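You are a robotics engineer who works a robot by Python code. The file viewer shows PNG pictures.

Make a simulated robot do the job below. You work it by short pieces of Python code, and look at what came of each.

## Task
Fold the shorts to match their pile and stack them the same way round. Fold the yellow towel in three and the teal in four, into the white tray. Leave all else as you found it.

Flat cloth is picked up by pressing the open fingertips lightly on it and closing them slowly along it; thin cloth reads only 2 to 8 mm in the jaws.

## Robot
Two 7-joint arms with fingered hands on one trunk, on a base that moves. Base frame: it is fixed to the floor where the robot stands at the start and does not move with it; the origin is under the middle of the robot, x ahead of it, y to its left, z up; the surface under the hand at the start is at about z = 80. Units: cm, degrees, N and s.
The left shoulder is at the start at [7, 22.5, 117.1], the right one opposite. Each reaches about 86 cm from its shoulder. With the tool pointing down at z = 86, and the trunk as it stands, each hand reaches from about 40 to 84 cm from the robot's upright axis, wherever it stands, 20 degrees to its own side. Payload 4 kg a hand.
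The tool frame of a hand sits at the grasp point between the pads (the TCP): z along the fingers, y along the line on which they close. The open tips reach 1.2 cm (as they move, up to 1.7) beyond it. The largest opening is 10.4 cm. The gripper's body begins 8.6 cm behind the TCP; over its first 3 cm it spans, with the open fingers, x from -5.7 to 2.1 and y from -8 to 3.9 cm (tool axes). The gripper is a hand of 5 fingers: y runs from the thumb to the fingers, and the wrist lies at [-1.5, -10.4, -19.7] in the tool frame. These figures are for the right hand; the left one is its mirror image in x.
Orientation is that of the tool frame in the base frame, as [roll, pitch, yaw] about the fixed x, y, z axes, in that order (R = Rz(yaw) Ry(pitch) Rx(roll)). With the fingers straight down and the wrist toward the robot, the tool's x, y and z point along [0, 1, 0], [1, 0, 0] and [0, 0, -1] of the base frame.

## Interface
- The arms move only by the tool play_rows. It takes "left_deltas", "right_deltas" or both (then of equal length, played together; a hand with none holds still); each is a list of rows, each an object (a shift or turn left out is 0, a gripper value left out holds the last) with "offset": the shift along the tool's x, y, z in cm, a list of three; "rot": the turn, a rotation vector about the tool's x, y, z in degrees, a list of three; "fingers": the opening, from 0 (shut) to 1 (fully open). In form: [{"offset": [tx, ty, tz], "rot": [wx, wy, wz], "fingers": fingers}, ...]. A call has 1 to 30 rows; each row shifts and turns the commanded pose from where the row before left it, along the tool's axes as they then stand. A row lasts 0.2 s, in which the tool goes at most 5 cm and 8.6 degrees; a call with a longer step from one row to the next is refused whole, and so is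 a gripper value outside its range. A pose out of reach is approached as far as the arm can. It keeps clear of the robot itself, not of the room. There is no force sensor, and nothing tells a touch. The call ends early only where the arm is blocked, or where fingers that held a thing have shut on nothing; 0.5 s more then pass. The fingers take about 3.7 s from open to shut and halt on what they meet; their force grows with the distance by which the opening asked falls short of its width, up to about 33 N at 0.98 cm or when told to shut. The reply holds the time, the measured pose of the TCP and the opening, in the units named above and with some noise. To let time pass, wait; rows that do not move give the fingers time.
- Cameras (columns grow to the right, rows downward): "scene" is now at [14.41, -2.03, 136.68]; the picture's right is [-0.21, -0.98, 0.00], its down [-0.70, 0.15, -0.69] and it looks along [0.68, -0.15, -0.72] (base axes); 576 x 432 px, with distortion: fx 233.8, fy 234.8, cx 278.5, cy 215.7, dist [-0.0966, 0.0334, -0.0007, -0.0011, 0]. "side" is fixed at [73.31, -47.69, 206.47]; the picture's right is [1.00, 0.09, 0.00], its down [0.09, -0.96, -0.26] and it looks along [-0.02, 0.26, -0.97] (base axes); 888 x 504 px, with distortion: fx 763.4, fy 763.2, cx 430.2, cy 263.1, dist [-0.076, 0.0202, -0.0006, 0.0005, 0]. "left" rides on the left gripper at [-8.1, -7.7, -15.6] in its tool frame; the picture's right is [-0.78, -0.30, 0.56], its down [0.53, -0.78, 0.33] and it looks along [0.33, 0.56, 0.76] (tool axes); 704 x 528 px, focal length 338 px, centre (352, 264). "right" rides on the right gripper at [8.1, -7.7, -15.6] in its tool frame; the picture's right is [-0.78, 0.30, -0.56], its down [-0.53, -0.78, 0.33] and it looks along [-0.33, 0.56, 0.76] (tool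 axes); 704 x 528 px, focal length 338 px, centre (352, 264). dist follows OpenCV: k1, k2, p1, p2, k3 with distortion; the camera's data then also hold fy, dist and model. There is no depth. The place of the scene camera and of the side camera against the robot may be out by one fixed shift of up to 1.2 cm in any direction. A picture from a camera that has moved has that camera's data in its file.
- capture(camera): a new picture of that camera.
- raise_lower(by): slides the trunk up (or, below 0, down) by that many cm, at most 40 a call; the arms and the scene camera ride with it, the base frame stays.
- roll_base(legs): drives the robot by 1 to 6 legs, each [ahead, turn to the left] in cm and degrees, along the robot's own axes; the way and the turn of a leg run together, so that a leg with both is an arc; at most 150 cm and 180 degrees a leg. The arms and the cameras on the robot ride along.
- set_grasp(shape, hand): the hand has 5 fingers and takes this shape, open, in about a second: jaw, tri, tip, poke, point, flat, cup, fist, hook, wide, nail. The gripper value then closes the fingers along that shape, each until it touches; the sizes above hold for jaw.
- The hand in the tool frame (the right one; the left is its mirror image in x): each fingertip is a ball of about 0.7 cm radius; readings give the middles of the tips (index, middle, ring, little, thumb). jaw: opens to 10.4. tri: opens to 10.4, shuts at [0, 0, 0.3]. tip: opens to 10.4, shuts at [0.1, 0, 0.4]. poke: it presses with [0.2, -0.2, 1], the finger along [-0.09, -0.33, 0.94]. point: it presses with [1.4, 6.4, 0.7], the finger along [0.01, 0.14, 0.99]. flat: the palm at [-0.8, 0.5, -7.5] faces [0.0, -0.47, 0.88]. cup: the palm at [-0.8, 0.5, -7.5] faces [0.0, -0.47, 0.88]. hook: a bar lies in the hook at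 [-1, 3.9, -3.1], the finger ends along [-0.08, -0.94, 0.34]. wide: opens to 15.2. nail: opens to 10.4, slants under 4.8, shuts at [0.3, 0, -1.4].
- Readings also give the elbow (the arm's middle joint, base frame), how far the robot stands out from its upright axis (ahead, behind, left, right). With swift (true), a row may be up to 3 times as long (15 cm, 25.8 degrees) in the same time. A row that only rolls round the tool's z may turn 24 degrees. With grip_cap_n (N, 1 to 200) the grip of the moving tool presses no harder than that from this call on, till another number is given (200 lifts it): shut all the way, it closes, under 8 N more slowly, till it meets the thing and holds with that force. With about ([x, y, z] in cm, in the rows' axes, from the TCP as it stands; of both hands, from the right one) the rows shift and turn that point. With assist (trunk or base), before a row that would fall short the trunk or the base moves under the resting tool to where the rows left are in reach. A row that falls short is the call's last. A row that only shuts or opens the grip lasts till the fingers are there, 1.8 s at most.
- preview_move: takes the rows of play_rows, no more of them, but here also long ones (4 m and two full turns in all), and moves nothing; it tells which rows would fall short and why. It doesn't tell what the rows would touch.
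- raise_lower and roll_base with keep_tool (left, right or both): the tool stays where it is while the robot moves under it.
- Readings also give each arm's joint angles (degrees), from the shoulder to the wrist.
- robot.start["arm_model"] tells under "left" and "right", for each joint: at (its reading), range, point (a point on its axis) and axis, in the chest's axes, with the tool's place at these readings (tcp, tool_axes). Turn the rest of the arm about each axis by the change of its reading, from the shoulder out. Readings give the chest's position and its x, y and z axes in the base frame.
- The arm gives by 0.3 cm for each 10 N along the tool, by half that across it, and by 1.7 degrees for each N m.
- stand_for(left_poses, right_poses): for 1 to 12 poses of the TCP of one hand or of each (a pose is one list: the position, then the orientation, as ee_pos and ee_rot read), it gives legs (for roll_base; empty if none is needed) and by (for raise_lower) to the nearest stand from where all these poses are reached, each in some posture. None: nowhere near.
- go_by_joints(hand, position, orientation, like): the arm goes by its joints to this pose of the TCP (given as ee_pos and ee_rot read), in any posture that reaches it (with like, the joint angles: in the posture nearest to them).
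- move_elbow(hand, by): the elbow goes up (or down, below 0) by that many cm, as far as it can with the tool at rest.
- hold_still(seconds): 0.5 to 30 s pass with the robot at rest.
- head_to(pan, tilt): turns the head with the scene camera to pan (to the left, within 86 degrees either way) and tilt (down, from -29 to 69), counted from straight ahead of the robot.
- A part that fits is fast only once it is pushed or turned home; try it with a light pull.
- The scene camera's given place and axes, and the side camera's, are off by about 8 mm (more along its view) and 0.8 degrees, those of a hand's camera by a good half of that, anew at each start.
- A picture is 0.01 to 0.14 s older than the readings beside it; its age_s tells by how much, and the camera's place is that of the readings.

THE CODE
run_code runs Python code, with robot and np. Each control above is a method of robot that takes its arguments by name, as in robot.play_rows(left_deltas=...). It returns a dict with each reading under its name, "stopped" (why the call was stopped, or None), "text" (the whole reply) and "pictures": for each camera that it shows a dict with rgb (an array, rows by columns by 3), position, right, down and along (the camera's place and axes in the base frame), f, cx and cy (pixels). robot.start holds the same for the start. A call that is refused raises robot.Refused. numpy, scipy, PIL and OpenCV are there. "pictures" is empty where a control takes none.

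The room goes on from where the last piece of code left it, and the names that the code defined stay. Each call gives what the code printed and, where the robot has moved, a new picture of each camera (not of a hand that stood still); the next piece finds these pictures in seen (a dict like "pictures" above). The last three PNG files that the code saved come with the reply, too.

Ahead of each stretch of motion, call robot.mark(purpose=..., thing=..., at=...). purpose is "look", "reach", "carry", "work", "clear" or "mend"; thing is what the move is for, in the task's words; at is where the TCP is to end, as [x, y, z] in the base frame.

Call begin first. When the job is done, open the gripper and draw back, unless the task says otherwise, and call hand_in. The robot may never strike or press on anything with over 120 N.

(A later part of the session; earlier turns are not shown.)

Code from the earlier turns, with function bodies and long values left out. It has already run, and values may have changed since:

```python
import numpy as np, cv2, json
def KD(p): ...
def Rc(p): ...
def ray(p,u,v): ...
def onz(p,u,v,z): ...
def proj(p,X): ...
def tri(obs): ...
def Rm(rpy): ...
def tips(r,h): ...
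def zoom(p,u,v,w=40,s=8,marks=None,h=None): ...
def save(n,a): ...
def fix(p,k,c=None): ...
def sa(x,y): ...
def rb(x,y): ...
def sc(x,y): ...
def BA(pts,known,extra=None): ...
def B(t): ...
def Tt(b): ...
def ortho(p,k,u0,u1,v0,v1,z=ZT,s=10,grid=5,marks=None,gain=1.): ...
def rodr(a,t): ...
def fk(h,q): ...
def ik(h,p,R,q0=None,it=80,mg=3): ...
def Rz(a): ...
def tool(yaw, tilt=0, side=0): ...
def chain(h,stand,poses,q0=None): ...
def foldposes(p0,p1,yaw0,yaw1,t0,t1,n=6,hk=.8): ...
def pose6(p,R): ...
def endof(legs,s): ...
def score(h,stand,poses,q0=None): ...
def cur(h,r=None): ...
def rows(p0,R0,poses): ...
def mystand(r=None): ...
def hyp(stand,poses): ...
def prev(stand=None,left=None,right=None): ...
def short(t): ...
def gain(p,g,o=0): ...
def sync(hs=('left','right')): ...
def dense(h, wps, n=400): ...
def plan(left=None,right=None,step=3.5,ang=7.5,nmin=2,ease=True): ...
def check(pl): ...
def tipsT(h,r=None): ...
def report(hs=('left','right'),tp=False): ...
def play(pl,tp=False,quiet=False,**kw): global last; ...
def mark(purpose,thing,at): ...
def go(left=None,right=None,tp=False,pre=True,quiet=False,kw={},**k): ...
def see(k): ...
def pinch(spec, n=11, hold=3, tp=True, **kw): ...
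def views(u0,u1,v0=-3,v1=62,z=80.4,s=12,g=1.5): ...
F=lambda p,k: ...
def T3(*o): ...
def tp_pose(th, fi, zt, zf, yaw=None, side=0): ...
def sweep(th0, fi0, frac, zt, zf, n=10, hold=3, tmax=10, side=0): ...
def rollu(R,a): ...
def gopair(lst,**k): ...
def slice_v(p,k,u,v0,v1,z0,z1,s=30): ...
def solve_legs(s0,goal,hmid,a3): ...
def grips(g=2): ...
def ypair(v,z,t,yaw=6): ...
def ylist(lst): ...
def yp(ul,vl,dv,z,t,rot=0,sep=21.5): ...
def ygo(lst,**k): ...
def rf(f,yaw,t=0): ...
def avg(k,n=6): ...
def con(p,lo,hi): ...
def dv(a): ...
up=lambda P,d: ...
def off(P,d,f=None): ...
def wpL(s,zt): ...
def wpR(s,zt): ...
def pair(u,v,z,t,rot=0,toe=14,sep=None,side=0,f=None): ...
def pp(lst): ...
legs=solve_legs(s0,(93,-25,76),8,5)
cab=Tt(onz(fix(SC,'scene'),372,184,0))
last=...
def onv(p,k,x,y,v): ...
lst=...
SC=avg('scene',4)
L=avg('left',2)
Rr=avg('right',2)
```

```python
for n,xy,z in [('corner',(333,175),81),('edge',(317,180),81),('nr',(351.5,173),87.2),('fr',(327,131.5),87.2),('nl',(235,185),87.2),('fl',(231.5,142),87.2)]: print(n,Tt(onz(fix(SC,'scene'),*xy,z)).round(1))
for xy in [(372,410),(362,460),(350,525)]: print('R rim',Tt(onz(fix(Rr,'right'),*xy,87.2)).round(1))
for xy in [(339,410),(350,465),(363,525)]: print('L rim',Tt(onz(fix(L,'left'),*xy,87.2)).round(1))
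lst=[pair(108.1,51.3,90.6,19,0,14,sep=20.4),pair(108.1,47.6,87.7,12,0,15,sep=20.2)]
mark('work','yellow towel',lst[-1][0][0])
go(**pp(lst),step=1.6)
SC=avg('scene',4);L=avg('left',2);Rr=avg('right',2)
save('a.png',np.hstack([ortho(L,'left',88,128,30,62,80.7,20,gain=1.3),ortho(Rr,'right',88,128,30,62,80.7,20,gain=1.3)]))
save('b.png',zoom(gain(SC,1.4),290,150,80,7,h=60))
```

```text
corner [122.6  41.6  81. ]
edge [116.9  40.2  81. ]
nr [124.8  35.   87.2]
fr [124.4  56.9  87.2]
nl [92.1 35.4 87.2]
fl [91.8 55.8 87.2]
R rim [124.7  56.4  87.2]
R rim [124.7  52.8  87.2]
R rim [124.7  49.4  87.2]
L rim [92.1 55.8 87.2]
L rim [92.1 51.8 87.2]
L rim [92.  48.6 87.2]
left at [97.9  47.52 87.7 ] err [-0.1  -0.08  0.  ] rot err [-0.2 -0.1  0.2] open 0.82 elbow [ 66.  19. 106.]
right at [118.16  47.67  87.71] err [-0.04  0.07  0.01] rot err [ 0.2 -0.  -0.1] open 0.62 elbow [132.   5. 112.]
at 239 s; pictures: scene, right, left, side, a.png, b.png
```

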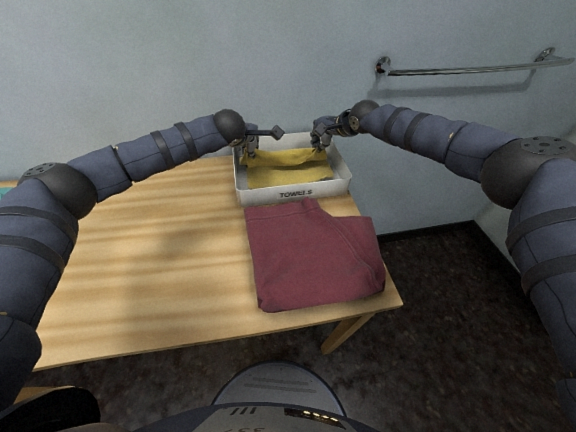

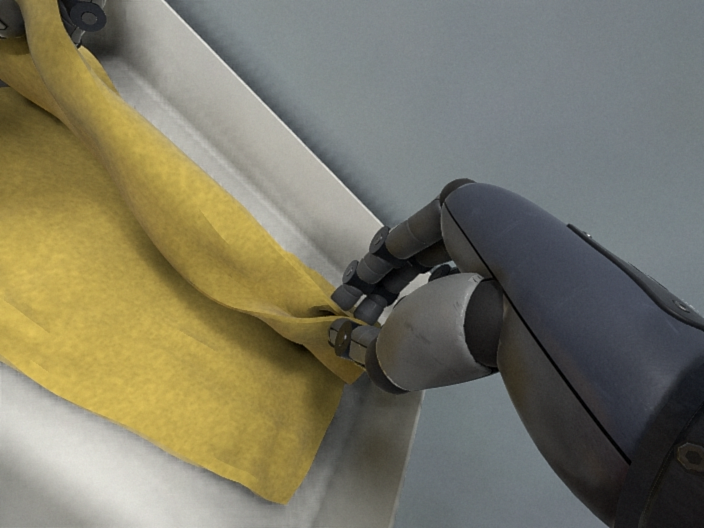

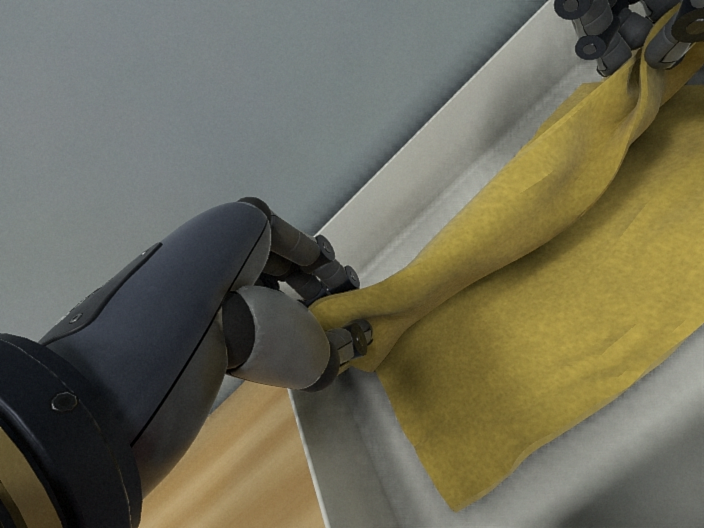

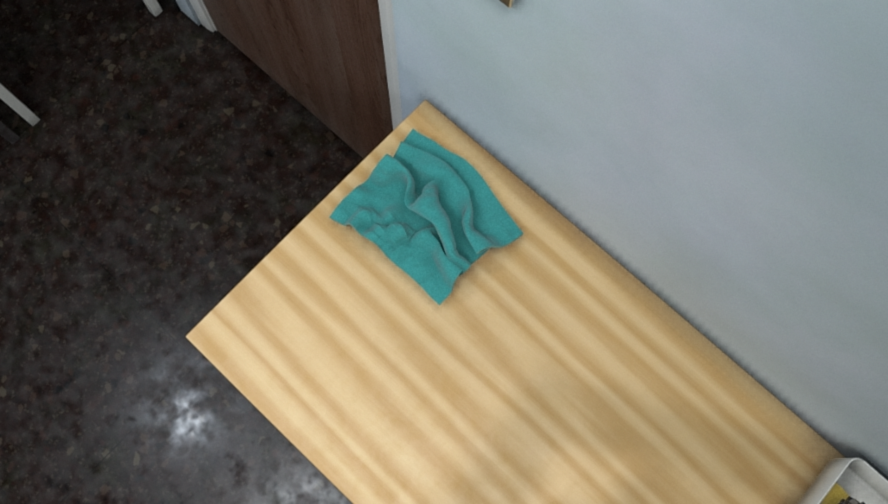

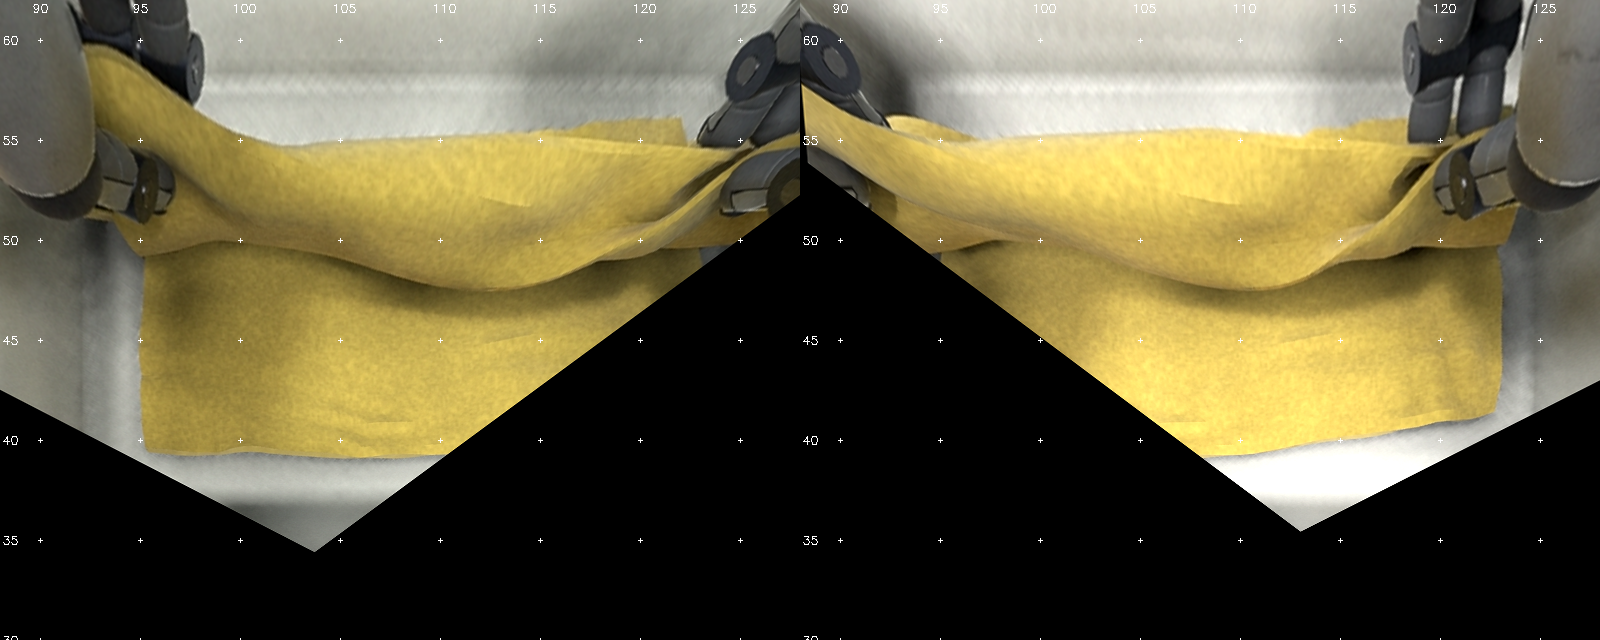

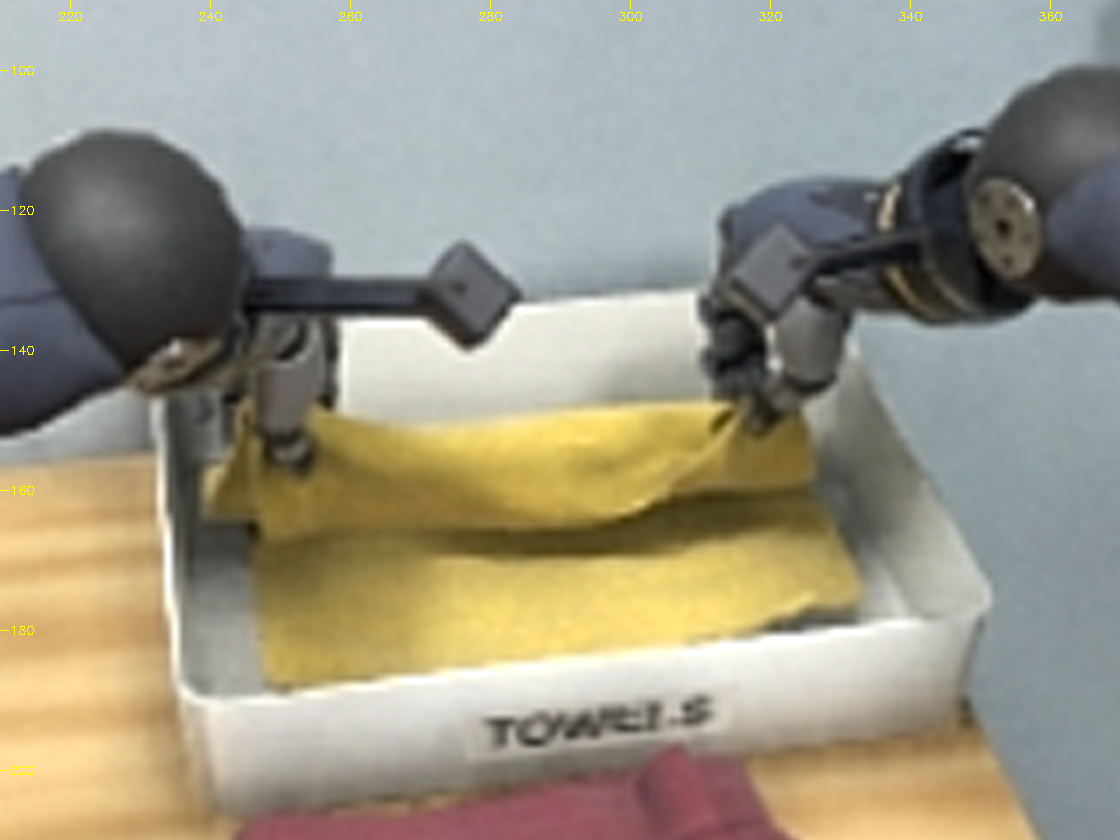

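```python
lst=[pair(108.3,44.4,85.3,8,0,15,sep=20.2),pair(108.35,42.0,82.9,6,0.5,15,sep=20.2)]
mark('work','yellow towel',lst[-1][0][0])
go(**pp(lst),step=1.4,tp=True)
SC=avg('scene',4);L=avg('left',2);Rr=avg('right',2)
save('a.png',np.hstack([ortho(L,'left',88,128,30,62,81.3,20,gain=1.3),ortho(Rr,'right',88,128,30,62,81.3,20,gain=1.3)]))
save('b.png',zoom(gain(SC,1.4),290,160,80,7,h=50))
```

```text
left at [98.24 41.87 82.97] err [-0.01 -0.04  0.07] rot err [ 0.1 -0.  -0. ] open 0.79 elbow [ 65.  18. 104.]
   tips [[99.08, 42.9, 82.66], [97.43, 43.13, 82.78], [95.8, 43.14, 83.09], [94.21, 43.61, 84.18], [98.23, 41.34, 82.8]] 
   tool [[-0.56, 1.17, 0.44], [1.1, 0.99, 0.3], [2.68, 0.62, -0.05], [4.33, 0.8, -1.13], [-0.13, -0.53, 0.11]]
right at [118.4   42.12  83.05] err [-0.05  0.03  0.15] rot err [ 0.  -0.1 -0. ] open 0.62 elbow [134.   4. 112.]
   tips [[117.62, 43.1, 82.84], [119.12, 43.39, 82.87], [121.02, 43.44, 83.02], [122.45, 43.81, 84.39], [118.58, 41.4, 82.76]] 
   tool [[0.49, 1.13, 0.33], [-1.03, 1.01, 0.29], [-2.87, 0.57, 0.1], [-4.35, 0.69, -1.27], [0.02, -0.77, 0.21]]
at 241 s; pictures: scene, right, left, side, a.png, b.png
```

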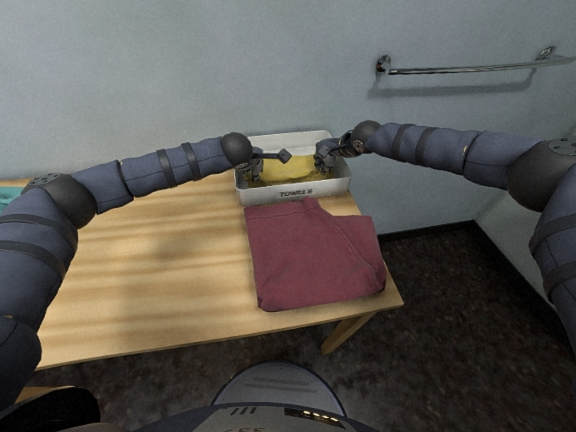

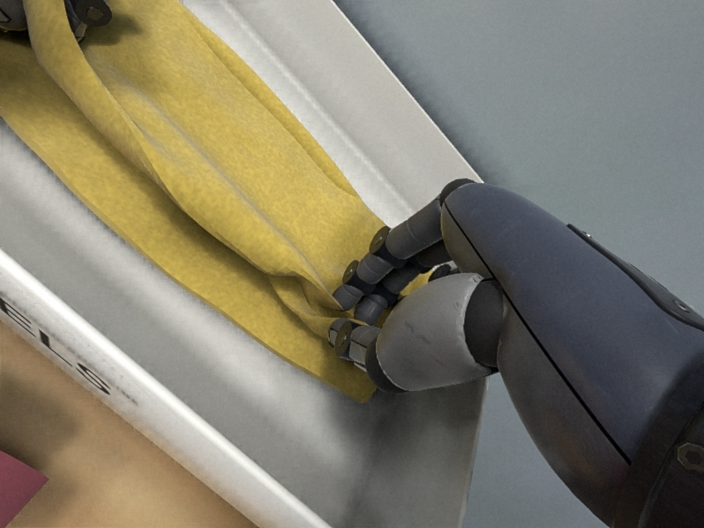

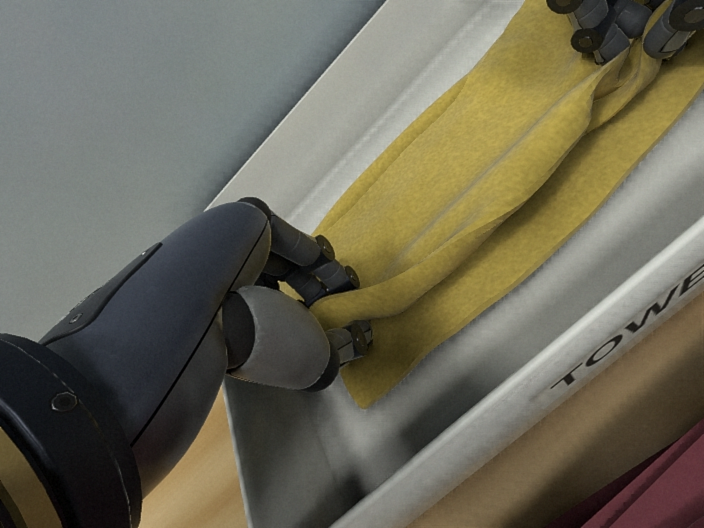

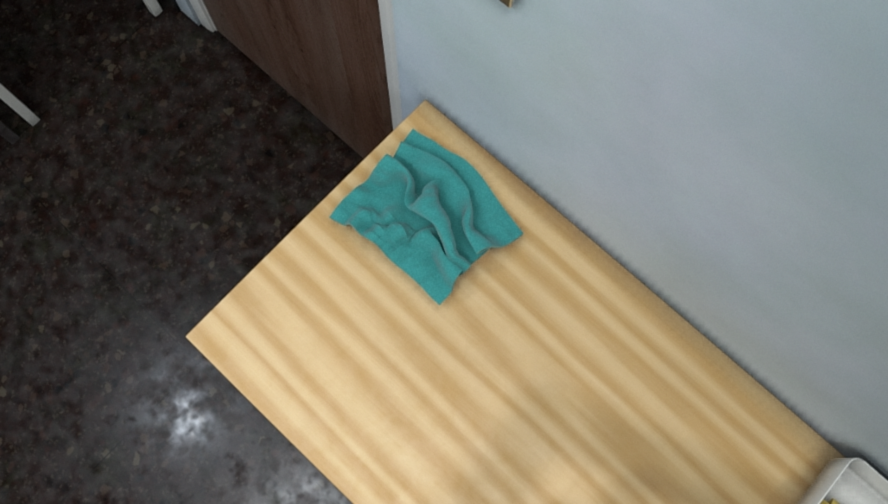

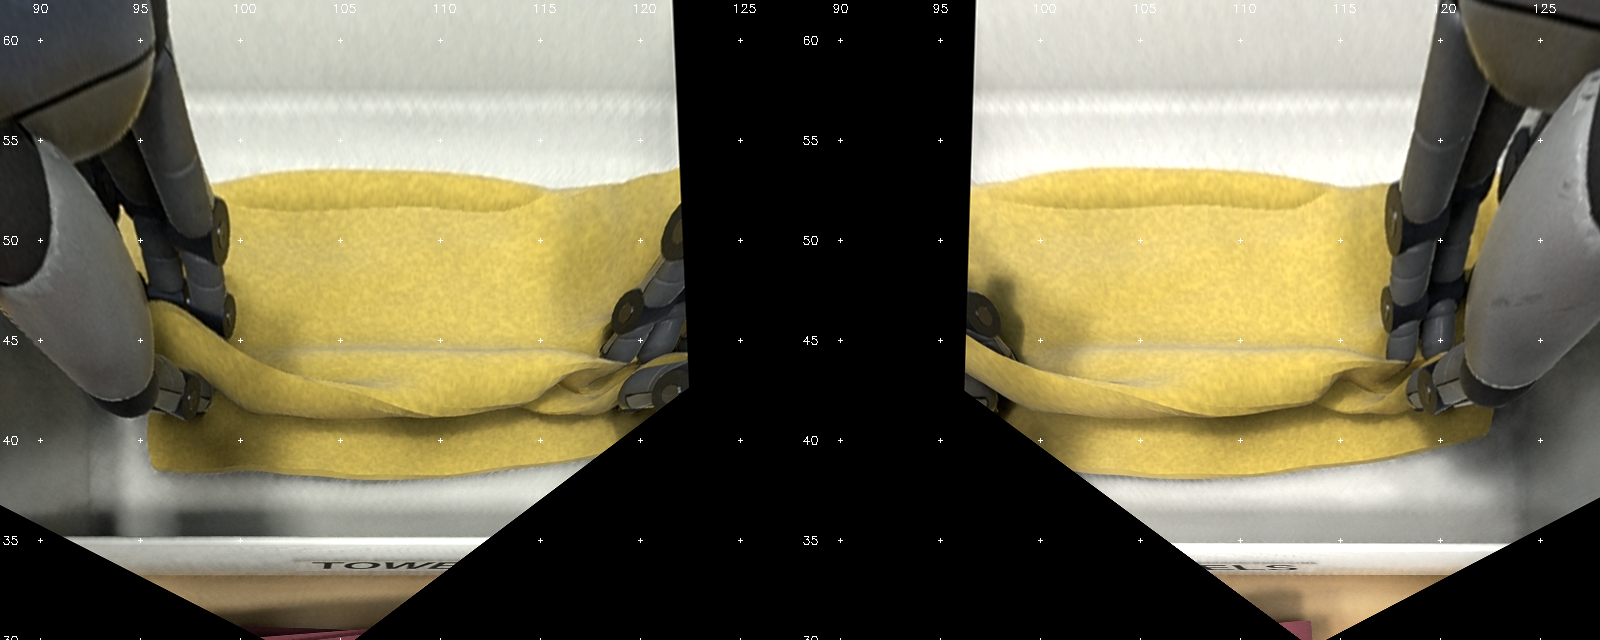

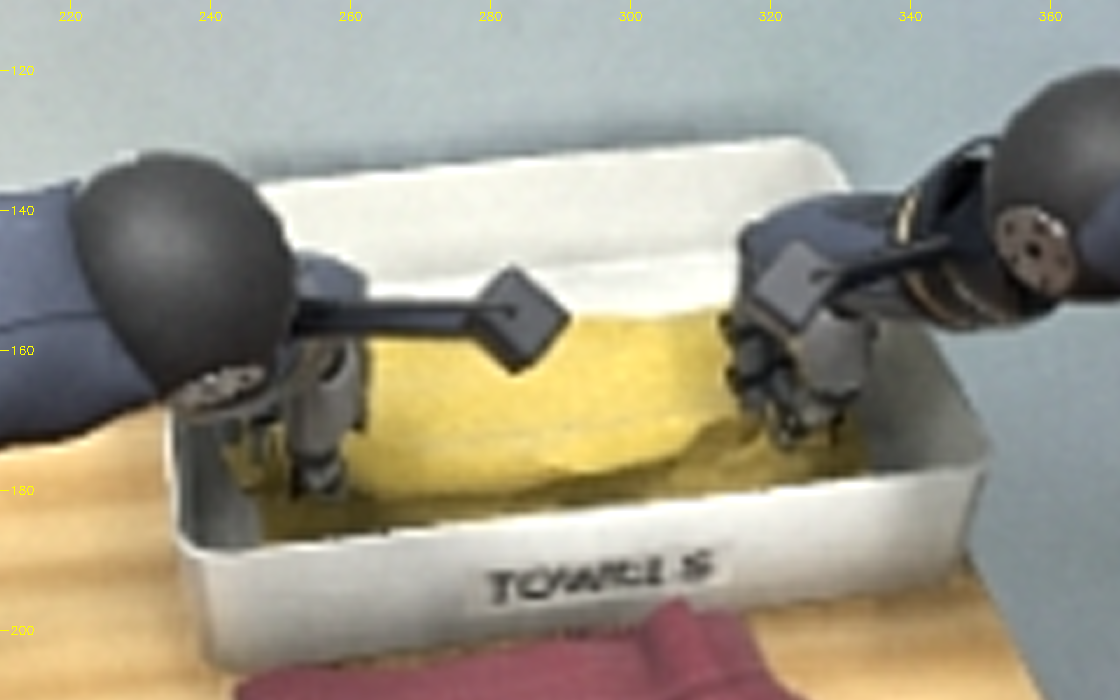

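```python
seq=[(41.8,82.9,6,.06),(41.5,82.8,5,.12),(41.2,82.8,4,.18),(40.9,82.8,3,.24),(40.6,82.8,2,.28),(40.3,82.9,1,.3),(40.0,83.3,0,.3),(39.8,84.2,0,.3),(39.8,85.8,1,.3),(39.8,88,3,.3),(39.8,90.5,5,.3),(39.8,92.5,7,.3),(39.8,93.3,8,.3)]
lst=[pair(108.35,v,z,t,0.5,15,sep=20.2,f=f) for v,z,t,f in seq]
mark('clear','yellow towel',lst[-1][0][0])
pl=pp(lst);c=check(pl);print(c)
if 'short' not in c: play(pl)
SC=avg('scene',4);L=avg('left',2);Rr=avg('right',2)
save('a.png',np.hstack([ortho(L,'left',88,128,30,62,81.3,20,gain=1.3),ortho(Rr,'right',88,128,30,62,81.3,20,gain=1.3)]))
save('b.png',zoom(gain(SC,1.4),290,160,80,7,h=50))
```

```text
every row is in reach
left at [98.3  39.69 93.3 ] err [ 0.05 -0.02  0.  ] rot err [-0.3 -0.   0.1] open 3.17 elbow [ 64.  19. 108.]
right at [118.5   39.89  93.38] err [ 0.05 -0.    0.08] rot err [-0.1  0.1 -0.2] open 3.1 elbow [137.   1. 118.]
at 244 s; pictures: scene, right, left, side, a.png, b.png
```

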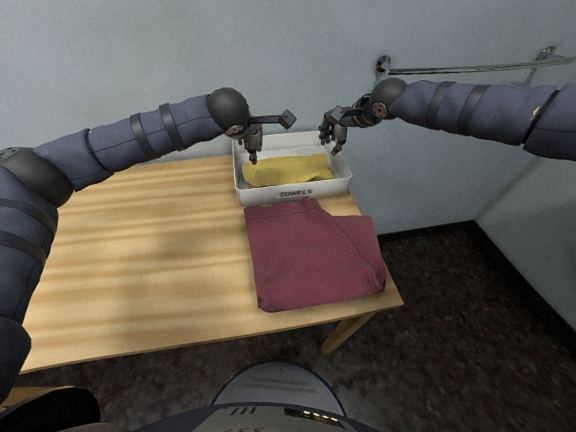

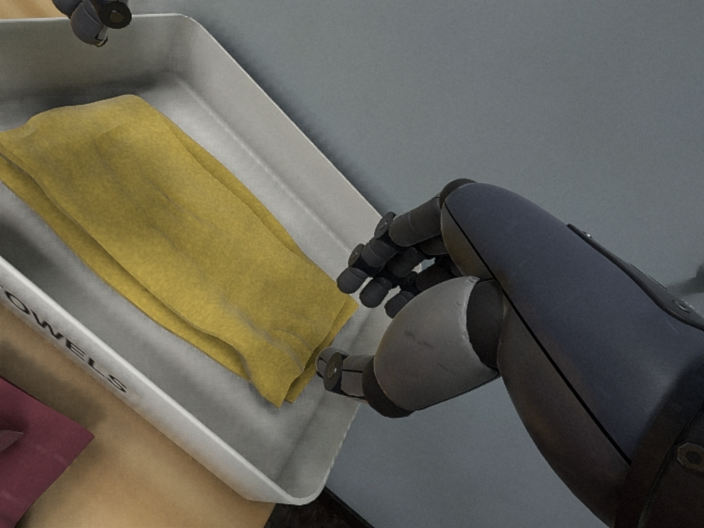

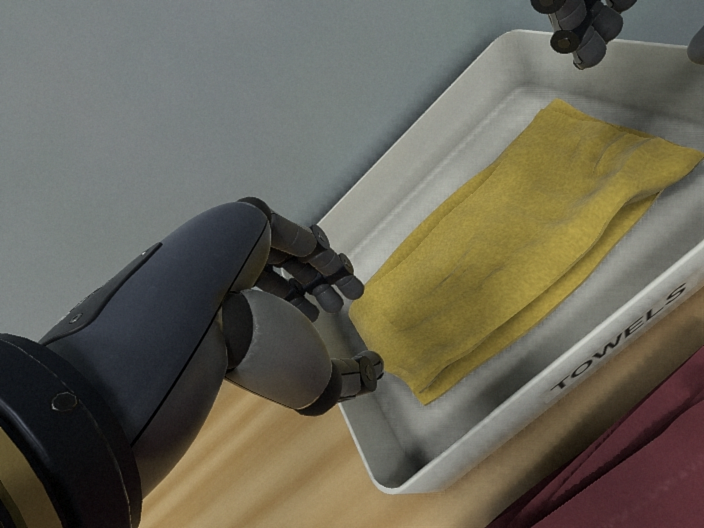

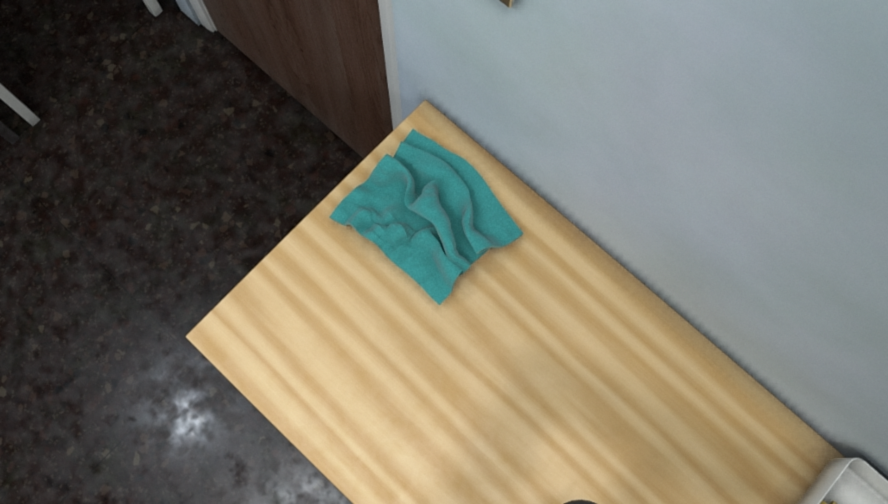

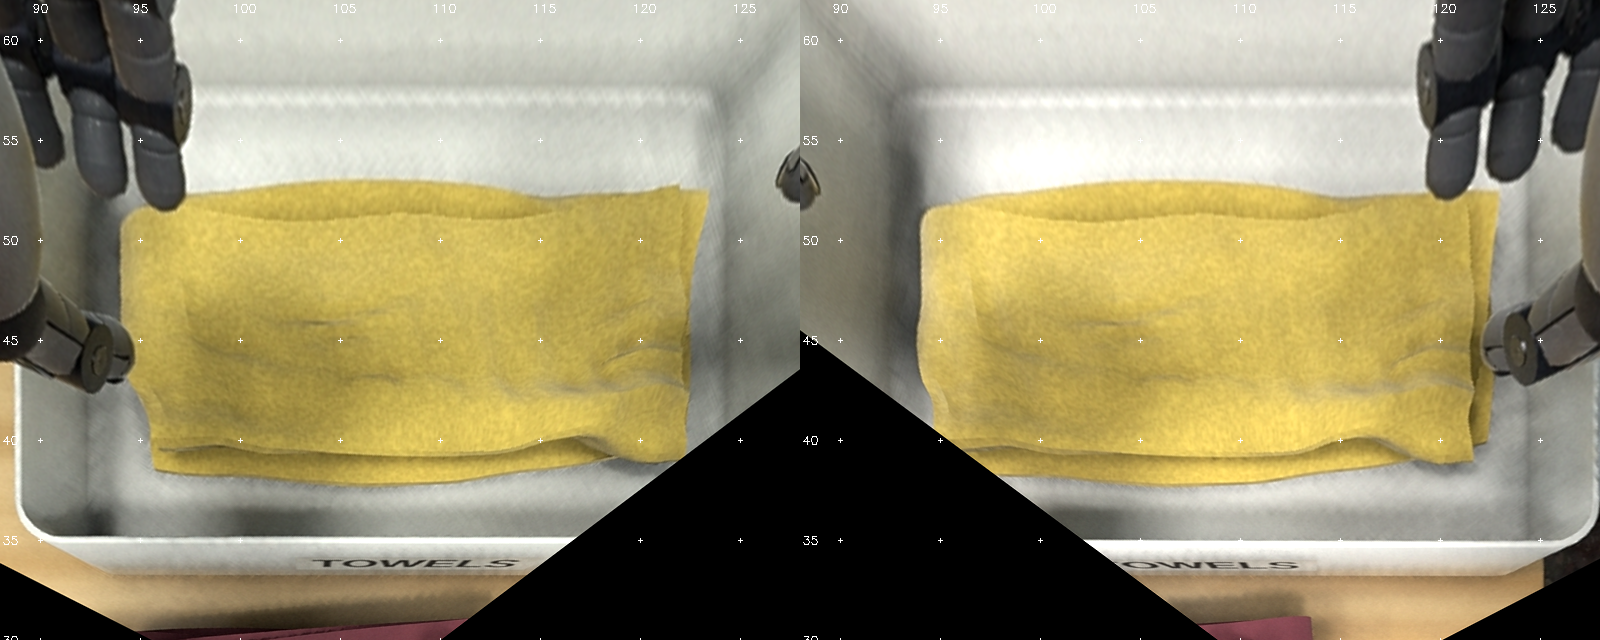

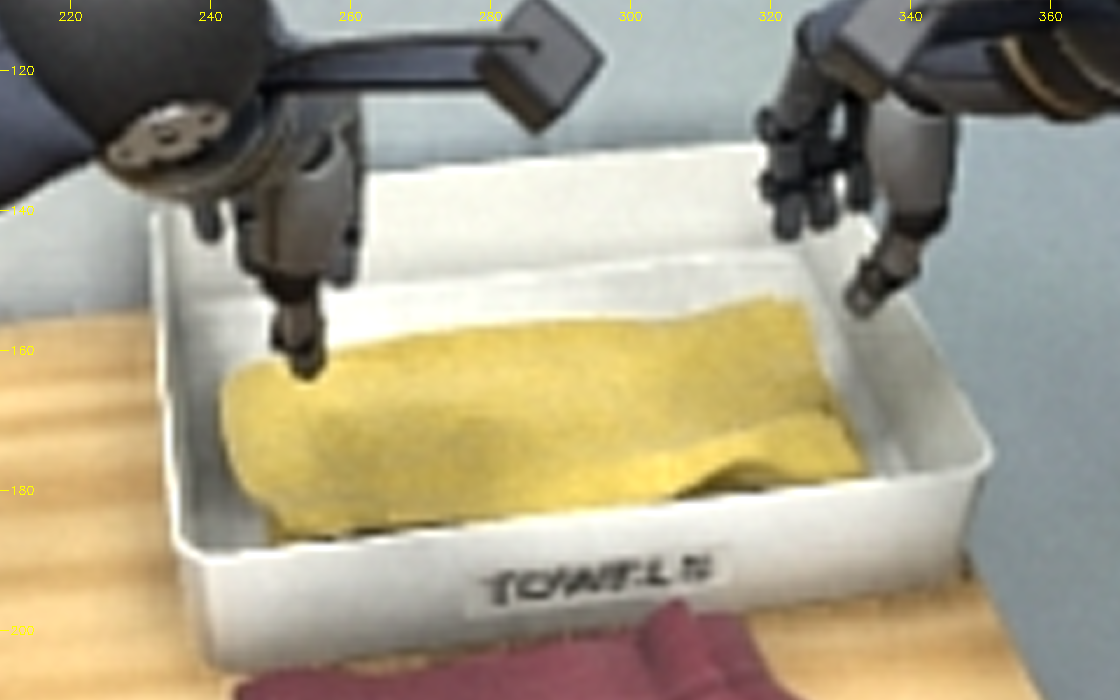

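```python
S=avg('side',6)
thL=np.array([5.4,32.9]);yL=78;fiL=thL+6.2*dv(yL)
thR=np.array([25.9,33.9]);yR=102;fiR=thR+5.8*dv(yR)
save('a.png',ortho(S,'side',-2,36,26,60,80.8,30,gain=1.6,marks=[thL,fiL,thR,fiR]))
PL=tp_pose(thL,fiL,80.82,80.8);PR=tp_pose(thR,fiR,80.82,80.8)
for st in [(40,-26,112,111.8),(36,-26,108,111.8),(32,-26,105,111.8)]:
    print(st,short(prev(st,left=[off(PL,[0,0,5]),PL,([8,34,104],tool(82,15,0)),([10,34,122],tool(84,32,0))],right=[off(PR,[0,0,5]),PR,([29,36,104],tool(104,15,0)),([32,38,122],tool(110,32,0))]))[:500])
```

```text
(40, -26, 112, 111.8) every row is in reach
(36, -26, 108, 111.8) every row is in reach
(32, -26, 105, 111.8) every row is in reach
at 244 s; pictures: scene, side, a.png
```

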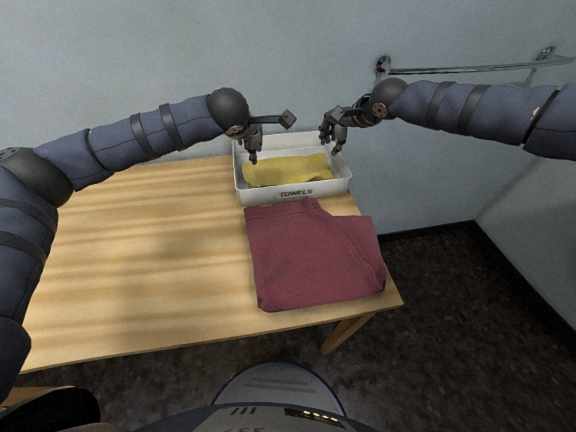

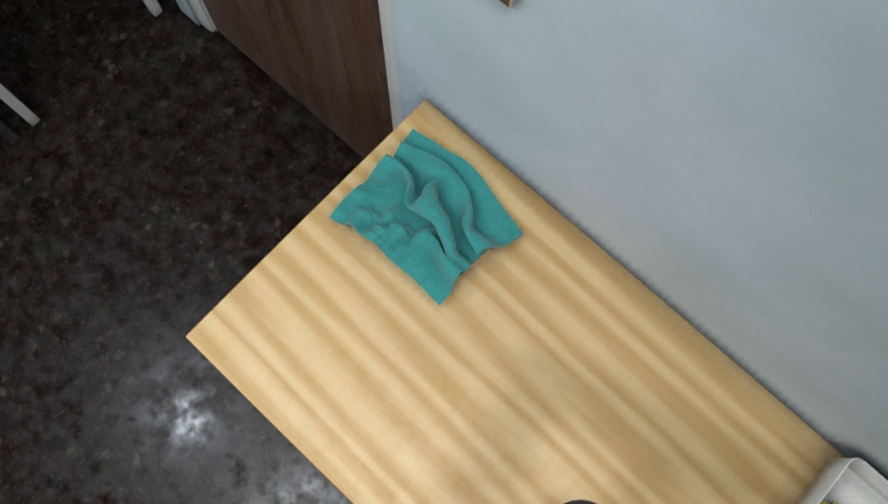

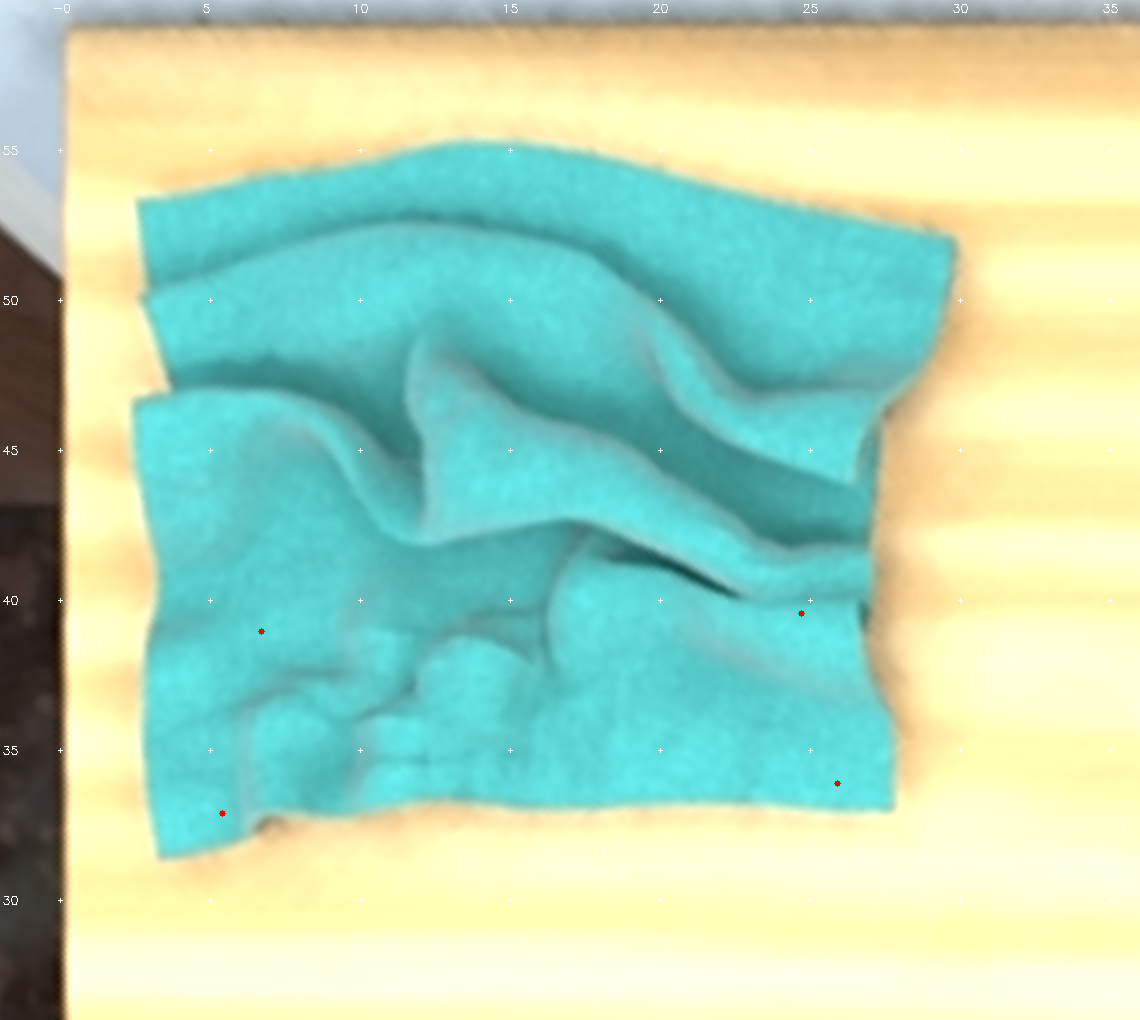

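```python
s0=mystand()[:3]
legs=solve_legs(s0,(40,-26,110),175,4);print(legs,[endof(legs[:i+1],s0).round(1) for i in range(3)])
mark('reach','teal towel',[15,36,93])
last=robot.roll_base(legs=legs);sync();print(last['stopped'],mystand());report()
print(last['left_joint angles'],last['right_joint angles'])
```

```text
[[-10.94380481225188, 99.23753153280124], [55.520458188218896, 0.0], [4.0, -65.0]] [array([ 98.3, -33.1, 175. ]), array([ 43. , -28.3, 175. ]), array([ 40., -26., 110.])]
None (np.float64(39.86206830673059), np.float64(-25.124228995902293), np.float64(107.71235875578132), np.float64(111.85))
left at [10.19 32.97 93.34] err [0. 0. 0.] rot err [0. 0. 0.] open 3.17 elbow [ -8.  -3. 108.]
right at [27.16 43.78 93.36] err [0. 0. 0.] rot err [0. 0. 0.] open 3.1 elbow [ 64.  20. 118.]
[82.3, 32.8, -80.3, 96.7, 43.9, -75.9, 65.8] [103.5, 28.9, -113.0, 78.4, 85.0, -34.3, 28.2]
at 255 s; pictures: scene, right, left, side
```

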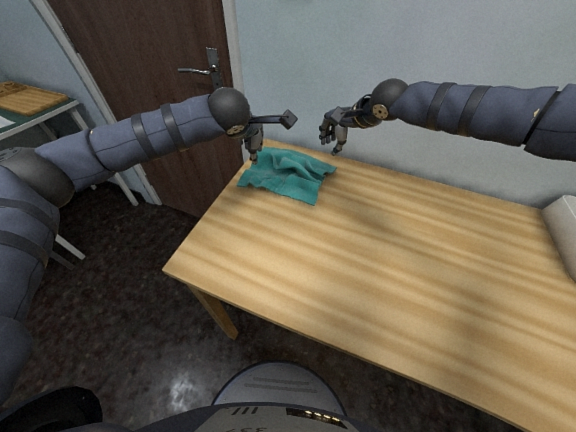

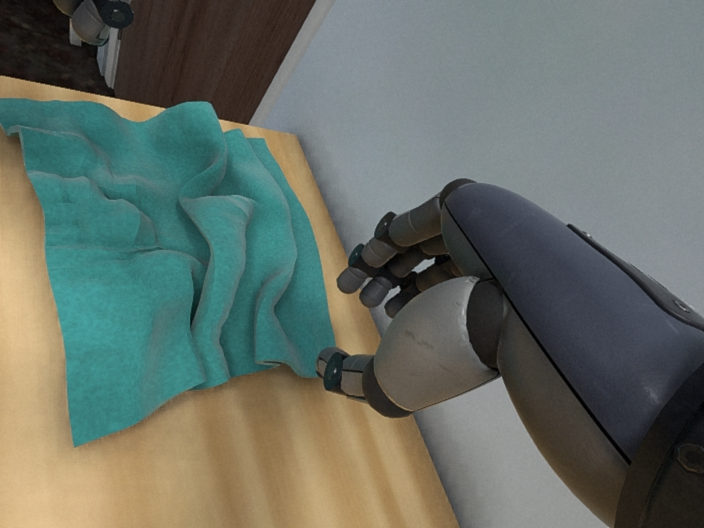

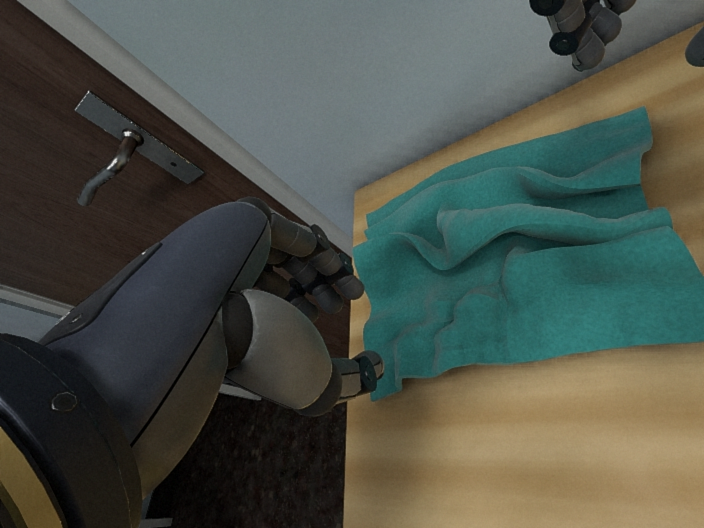

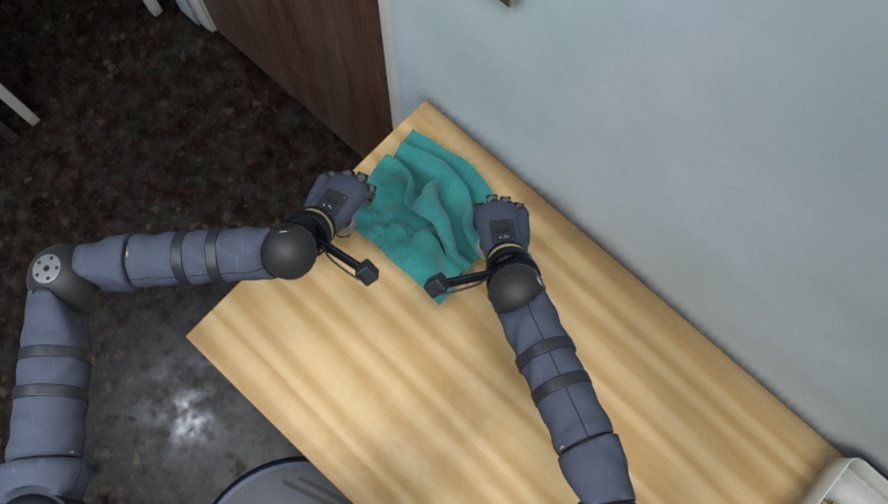

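```python
thL=np.array([5.3,32.7]);yL=83;fiL=thL+6.2*dv(yL)
thR=np.array([25.8,33.7]);yR=102;fiR=thR+5.8*dv(yR)
PL=tp_pose(thL,fiL,80.84,80.82,side=-2);PR=tp_pose(thR,fiR,80.84,80.82,side=2)
mark('reach','teal towel',PL[0])
ok=go(left=[off(PL,[0,0,3.5]),PL],right=[off(PR,[0,0,3.5]),PR],step=2.2,tp=True)
if ok:
    sl=sweep(thL,fiL,0.3,80.86,80.84,n=10,hold=1,side=-2);sr=sweep(thR,fiR,0.3,80.86,80.84,n=10,hold=1,side=2)
    ease_=(0.15,0.3,0.4,0.5,0.7,1.3,2.4,3.6)
    mark('work','teal towel',sl[-1][0])
    play({'left':sl+[off(sl[-1],[0,0,d]) for d in ease_],'right':sr+[off(sr[-1],[0,0,d]) for d in ease_]},tp=True,grip_cap_n=14)
grips(1.8)
```

```text
left at [ 5.67 35.72 81.48] err [ 0.   -0.06  0.29] rot err [0.3 0.1 0.2] open 4.68 elbow [ -8.  -4. 104.]
   tips [[6.59, 38.67, 81.21], [4.95, 38.86, 81.0], [3.37, 39.1, 81.45], [1.89, 39.5, 82.64], [5.3, 32.65, 81.1]] 
   tool [[-0.55, 3.04, 0.34], [1.1, 3.03, 0.49], [2.68, 3.09, -0.01], [4.16, 3.33, -1.25], [0.01, -3.09, 0.33]]
right at [25.14 36.68 81.84] err [-0.07  0.14  0.65] rot err [ 1.1  0.3 -0. ] open 4.27 elbow [ 57.  21. 114.]
   tips [[23.9, 39.31, 81.52], [25.65, 39.67, 81.58], [27.34, 40.0, 81.71], [28.75, 40.56, 82.93], [25.69, 33.79, 81.37]] 
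   tool [[0.65, 2.82, 0.43], [-1.14, 2.81, 0.31], [-2.85, 2.79, 0.11], [-4.3, 3.08, -1.15], [0.04, -2.95, 0.38]]
left at [ 5.5  34.77 84.8 ] err [-0.05 -0.06 -0.01] rot err [ 0.1 -0.   0. ] open 0.67 elbow [ -9.  -5. 105.]
   tips [[6.26, 35.87, 84.5], [4.54, 35.9, 84.49], [2.88, 35.72, 84.71], [1.33, 35.97, 85.87], [5.67, 34.19, 84.68]] 
   tool [[-0.61, 1.17, 0.38], [1.1, 0.99, 0.32], [2.71, 0.62, 0.03], [4.24, 0.74, -1.18], [-0.24, -0.56, 0.1]]
right at [25.42 35.61 84.79] err [ 0.03 -0.07 -0.02] rot err [-0.1  0.2  0.2] open 0.74 elbow [ 58.  21. 116.]
   tips [[24.49, 36.45, 84.61], [26.32, 36.76, 84.59], [28.0, 36.89, 84.57], [29.49, 37.33, 85.87], [25.41, 35.85, 84.92]] 
   tool [[0.72, 1.01, 0.25], [-1.13, 0.92, 0.2], [-2.8, 0.7, 0.14], [-4.29, 0.87, -1.21], [-0.03, 0.24, -0.12]]
at 262 s; pictures: scene, right, left, side, a.png
```

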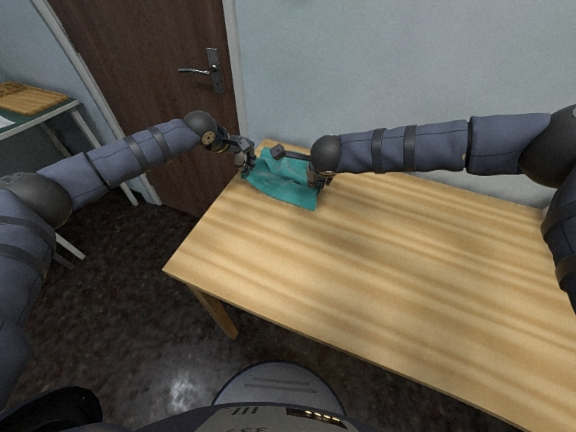

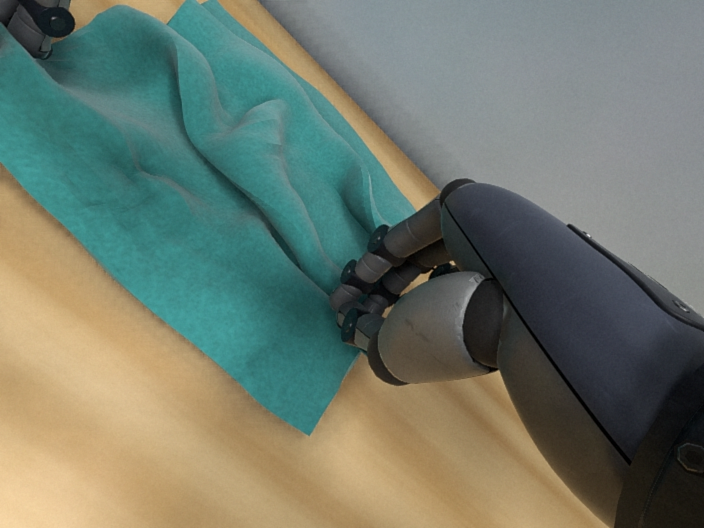

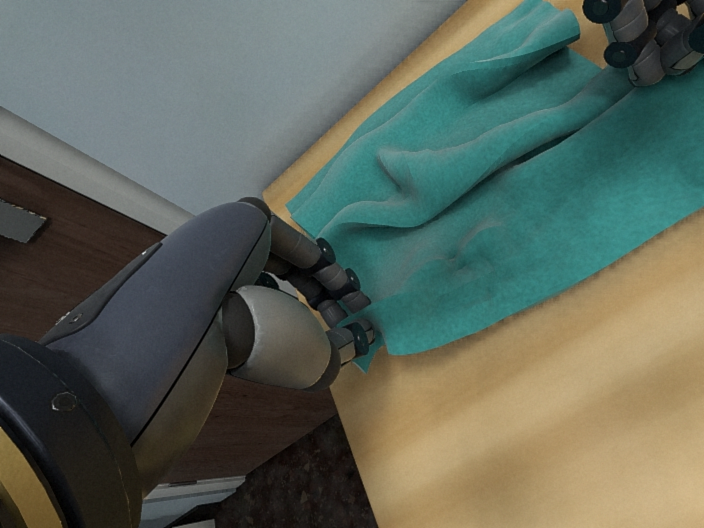

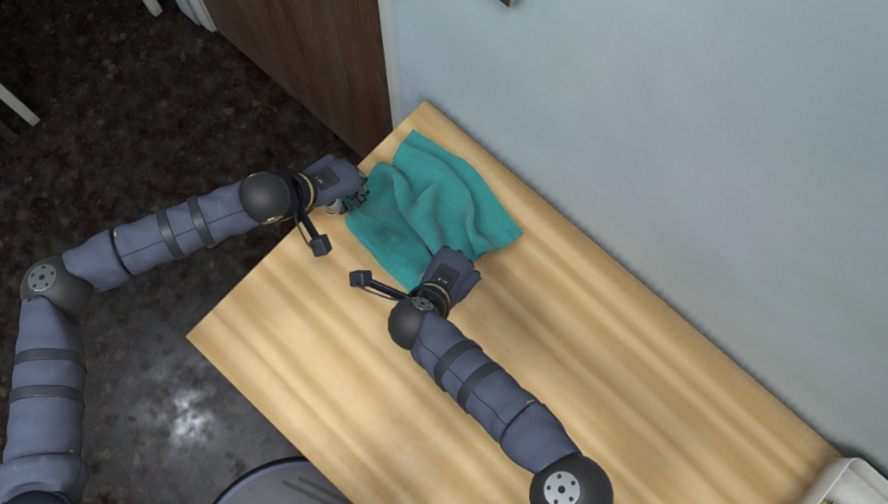

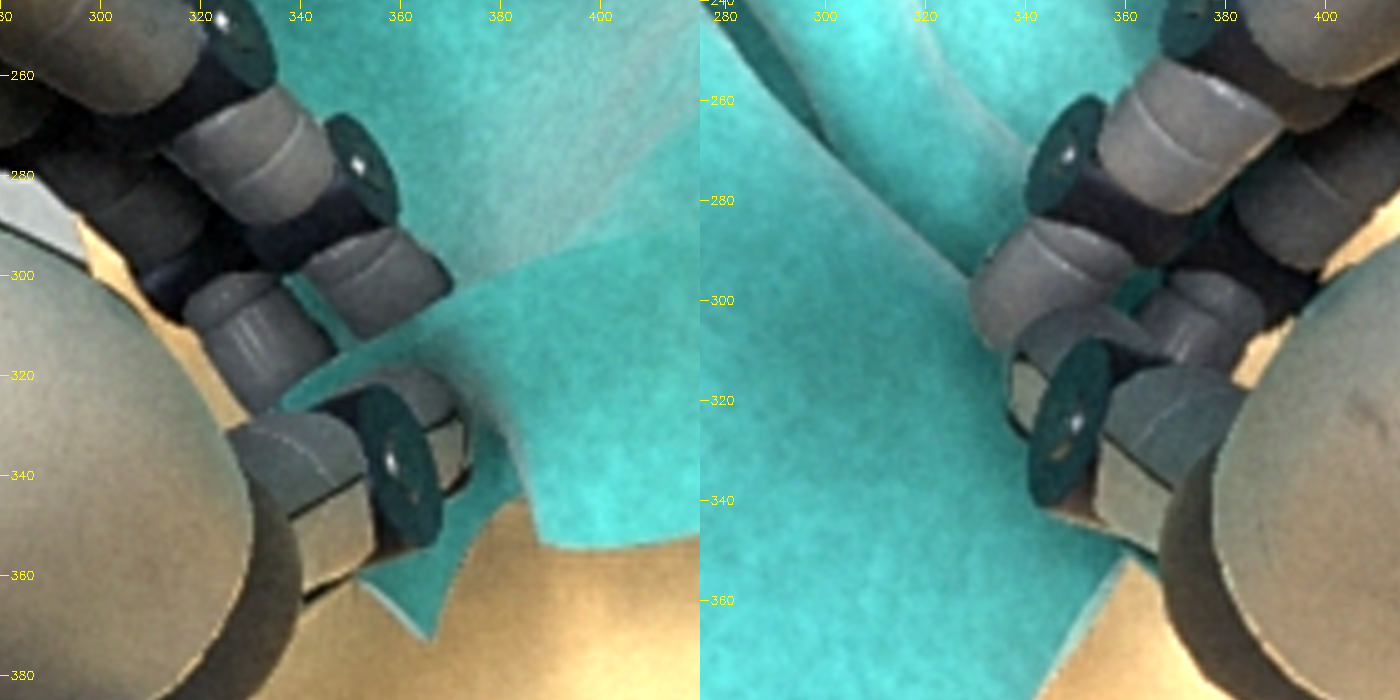

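```python
Rr=avg('right',2);L=avg('left',2)
print(Tt(onz(fix(Rr,'right'),309,435,80.4)).round(1))
save('a.png',np.hstack([ortho(L,'left',0,34,24,56,80.6,25,gain=1.5),ortho(Rr,'right',0,34,24,56,80.6,25,gain=1.5)]))
```

```text
[28.4 31.2 80.4]
at 262 s; pictures: a.png
```

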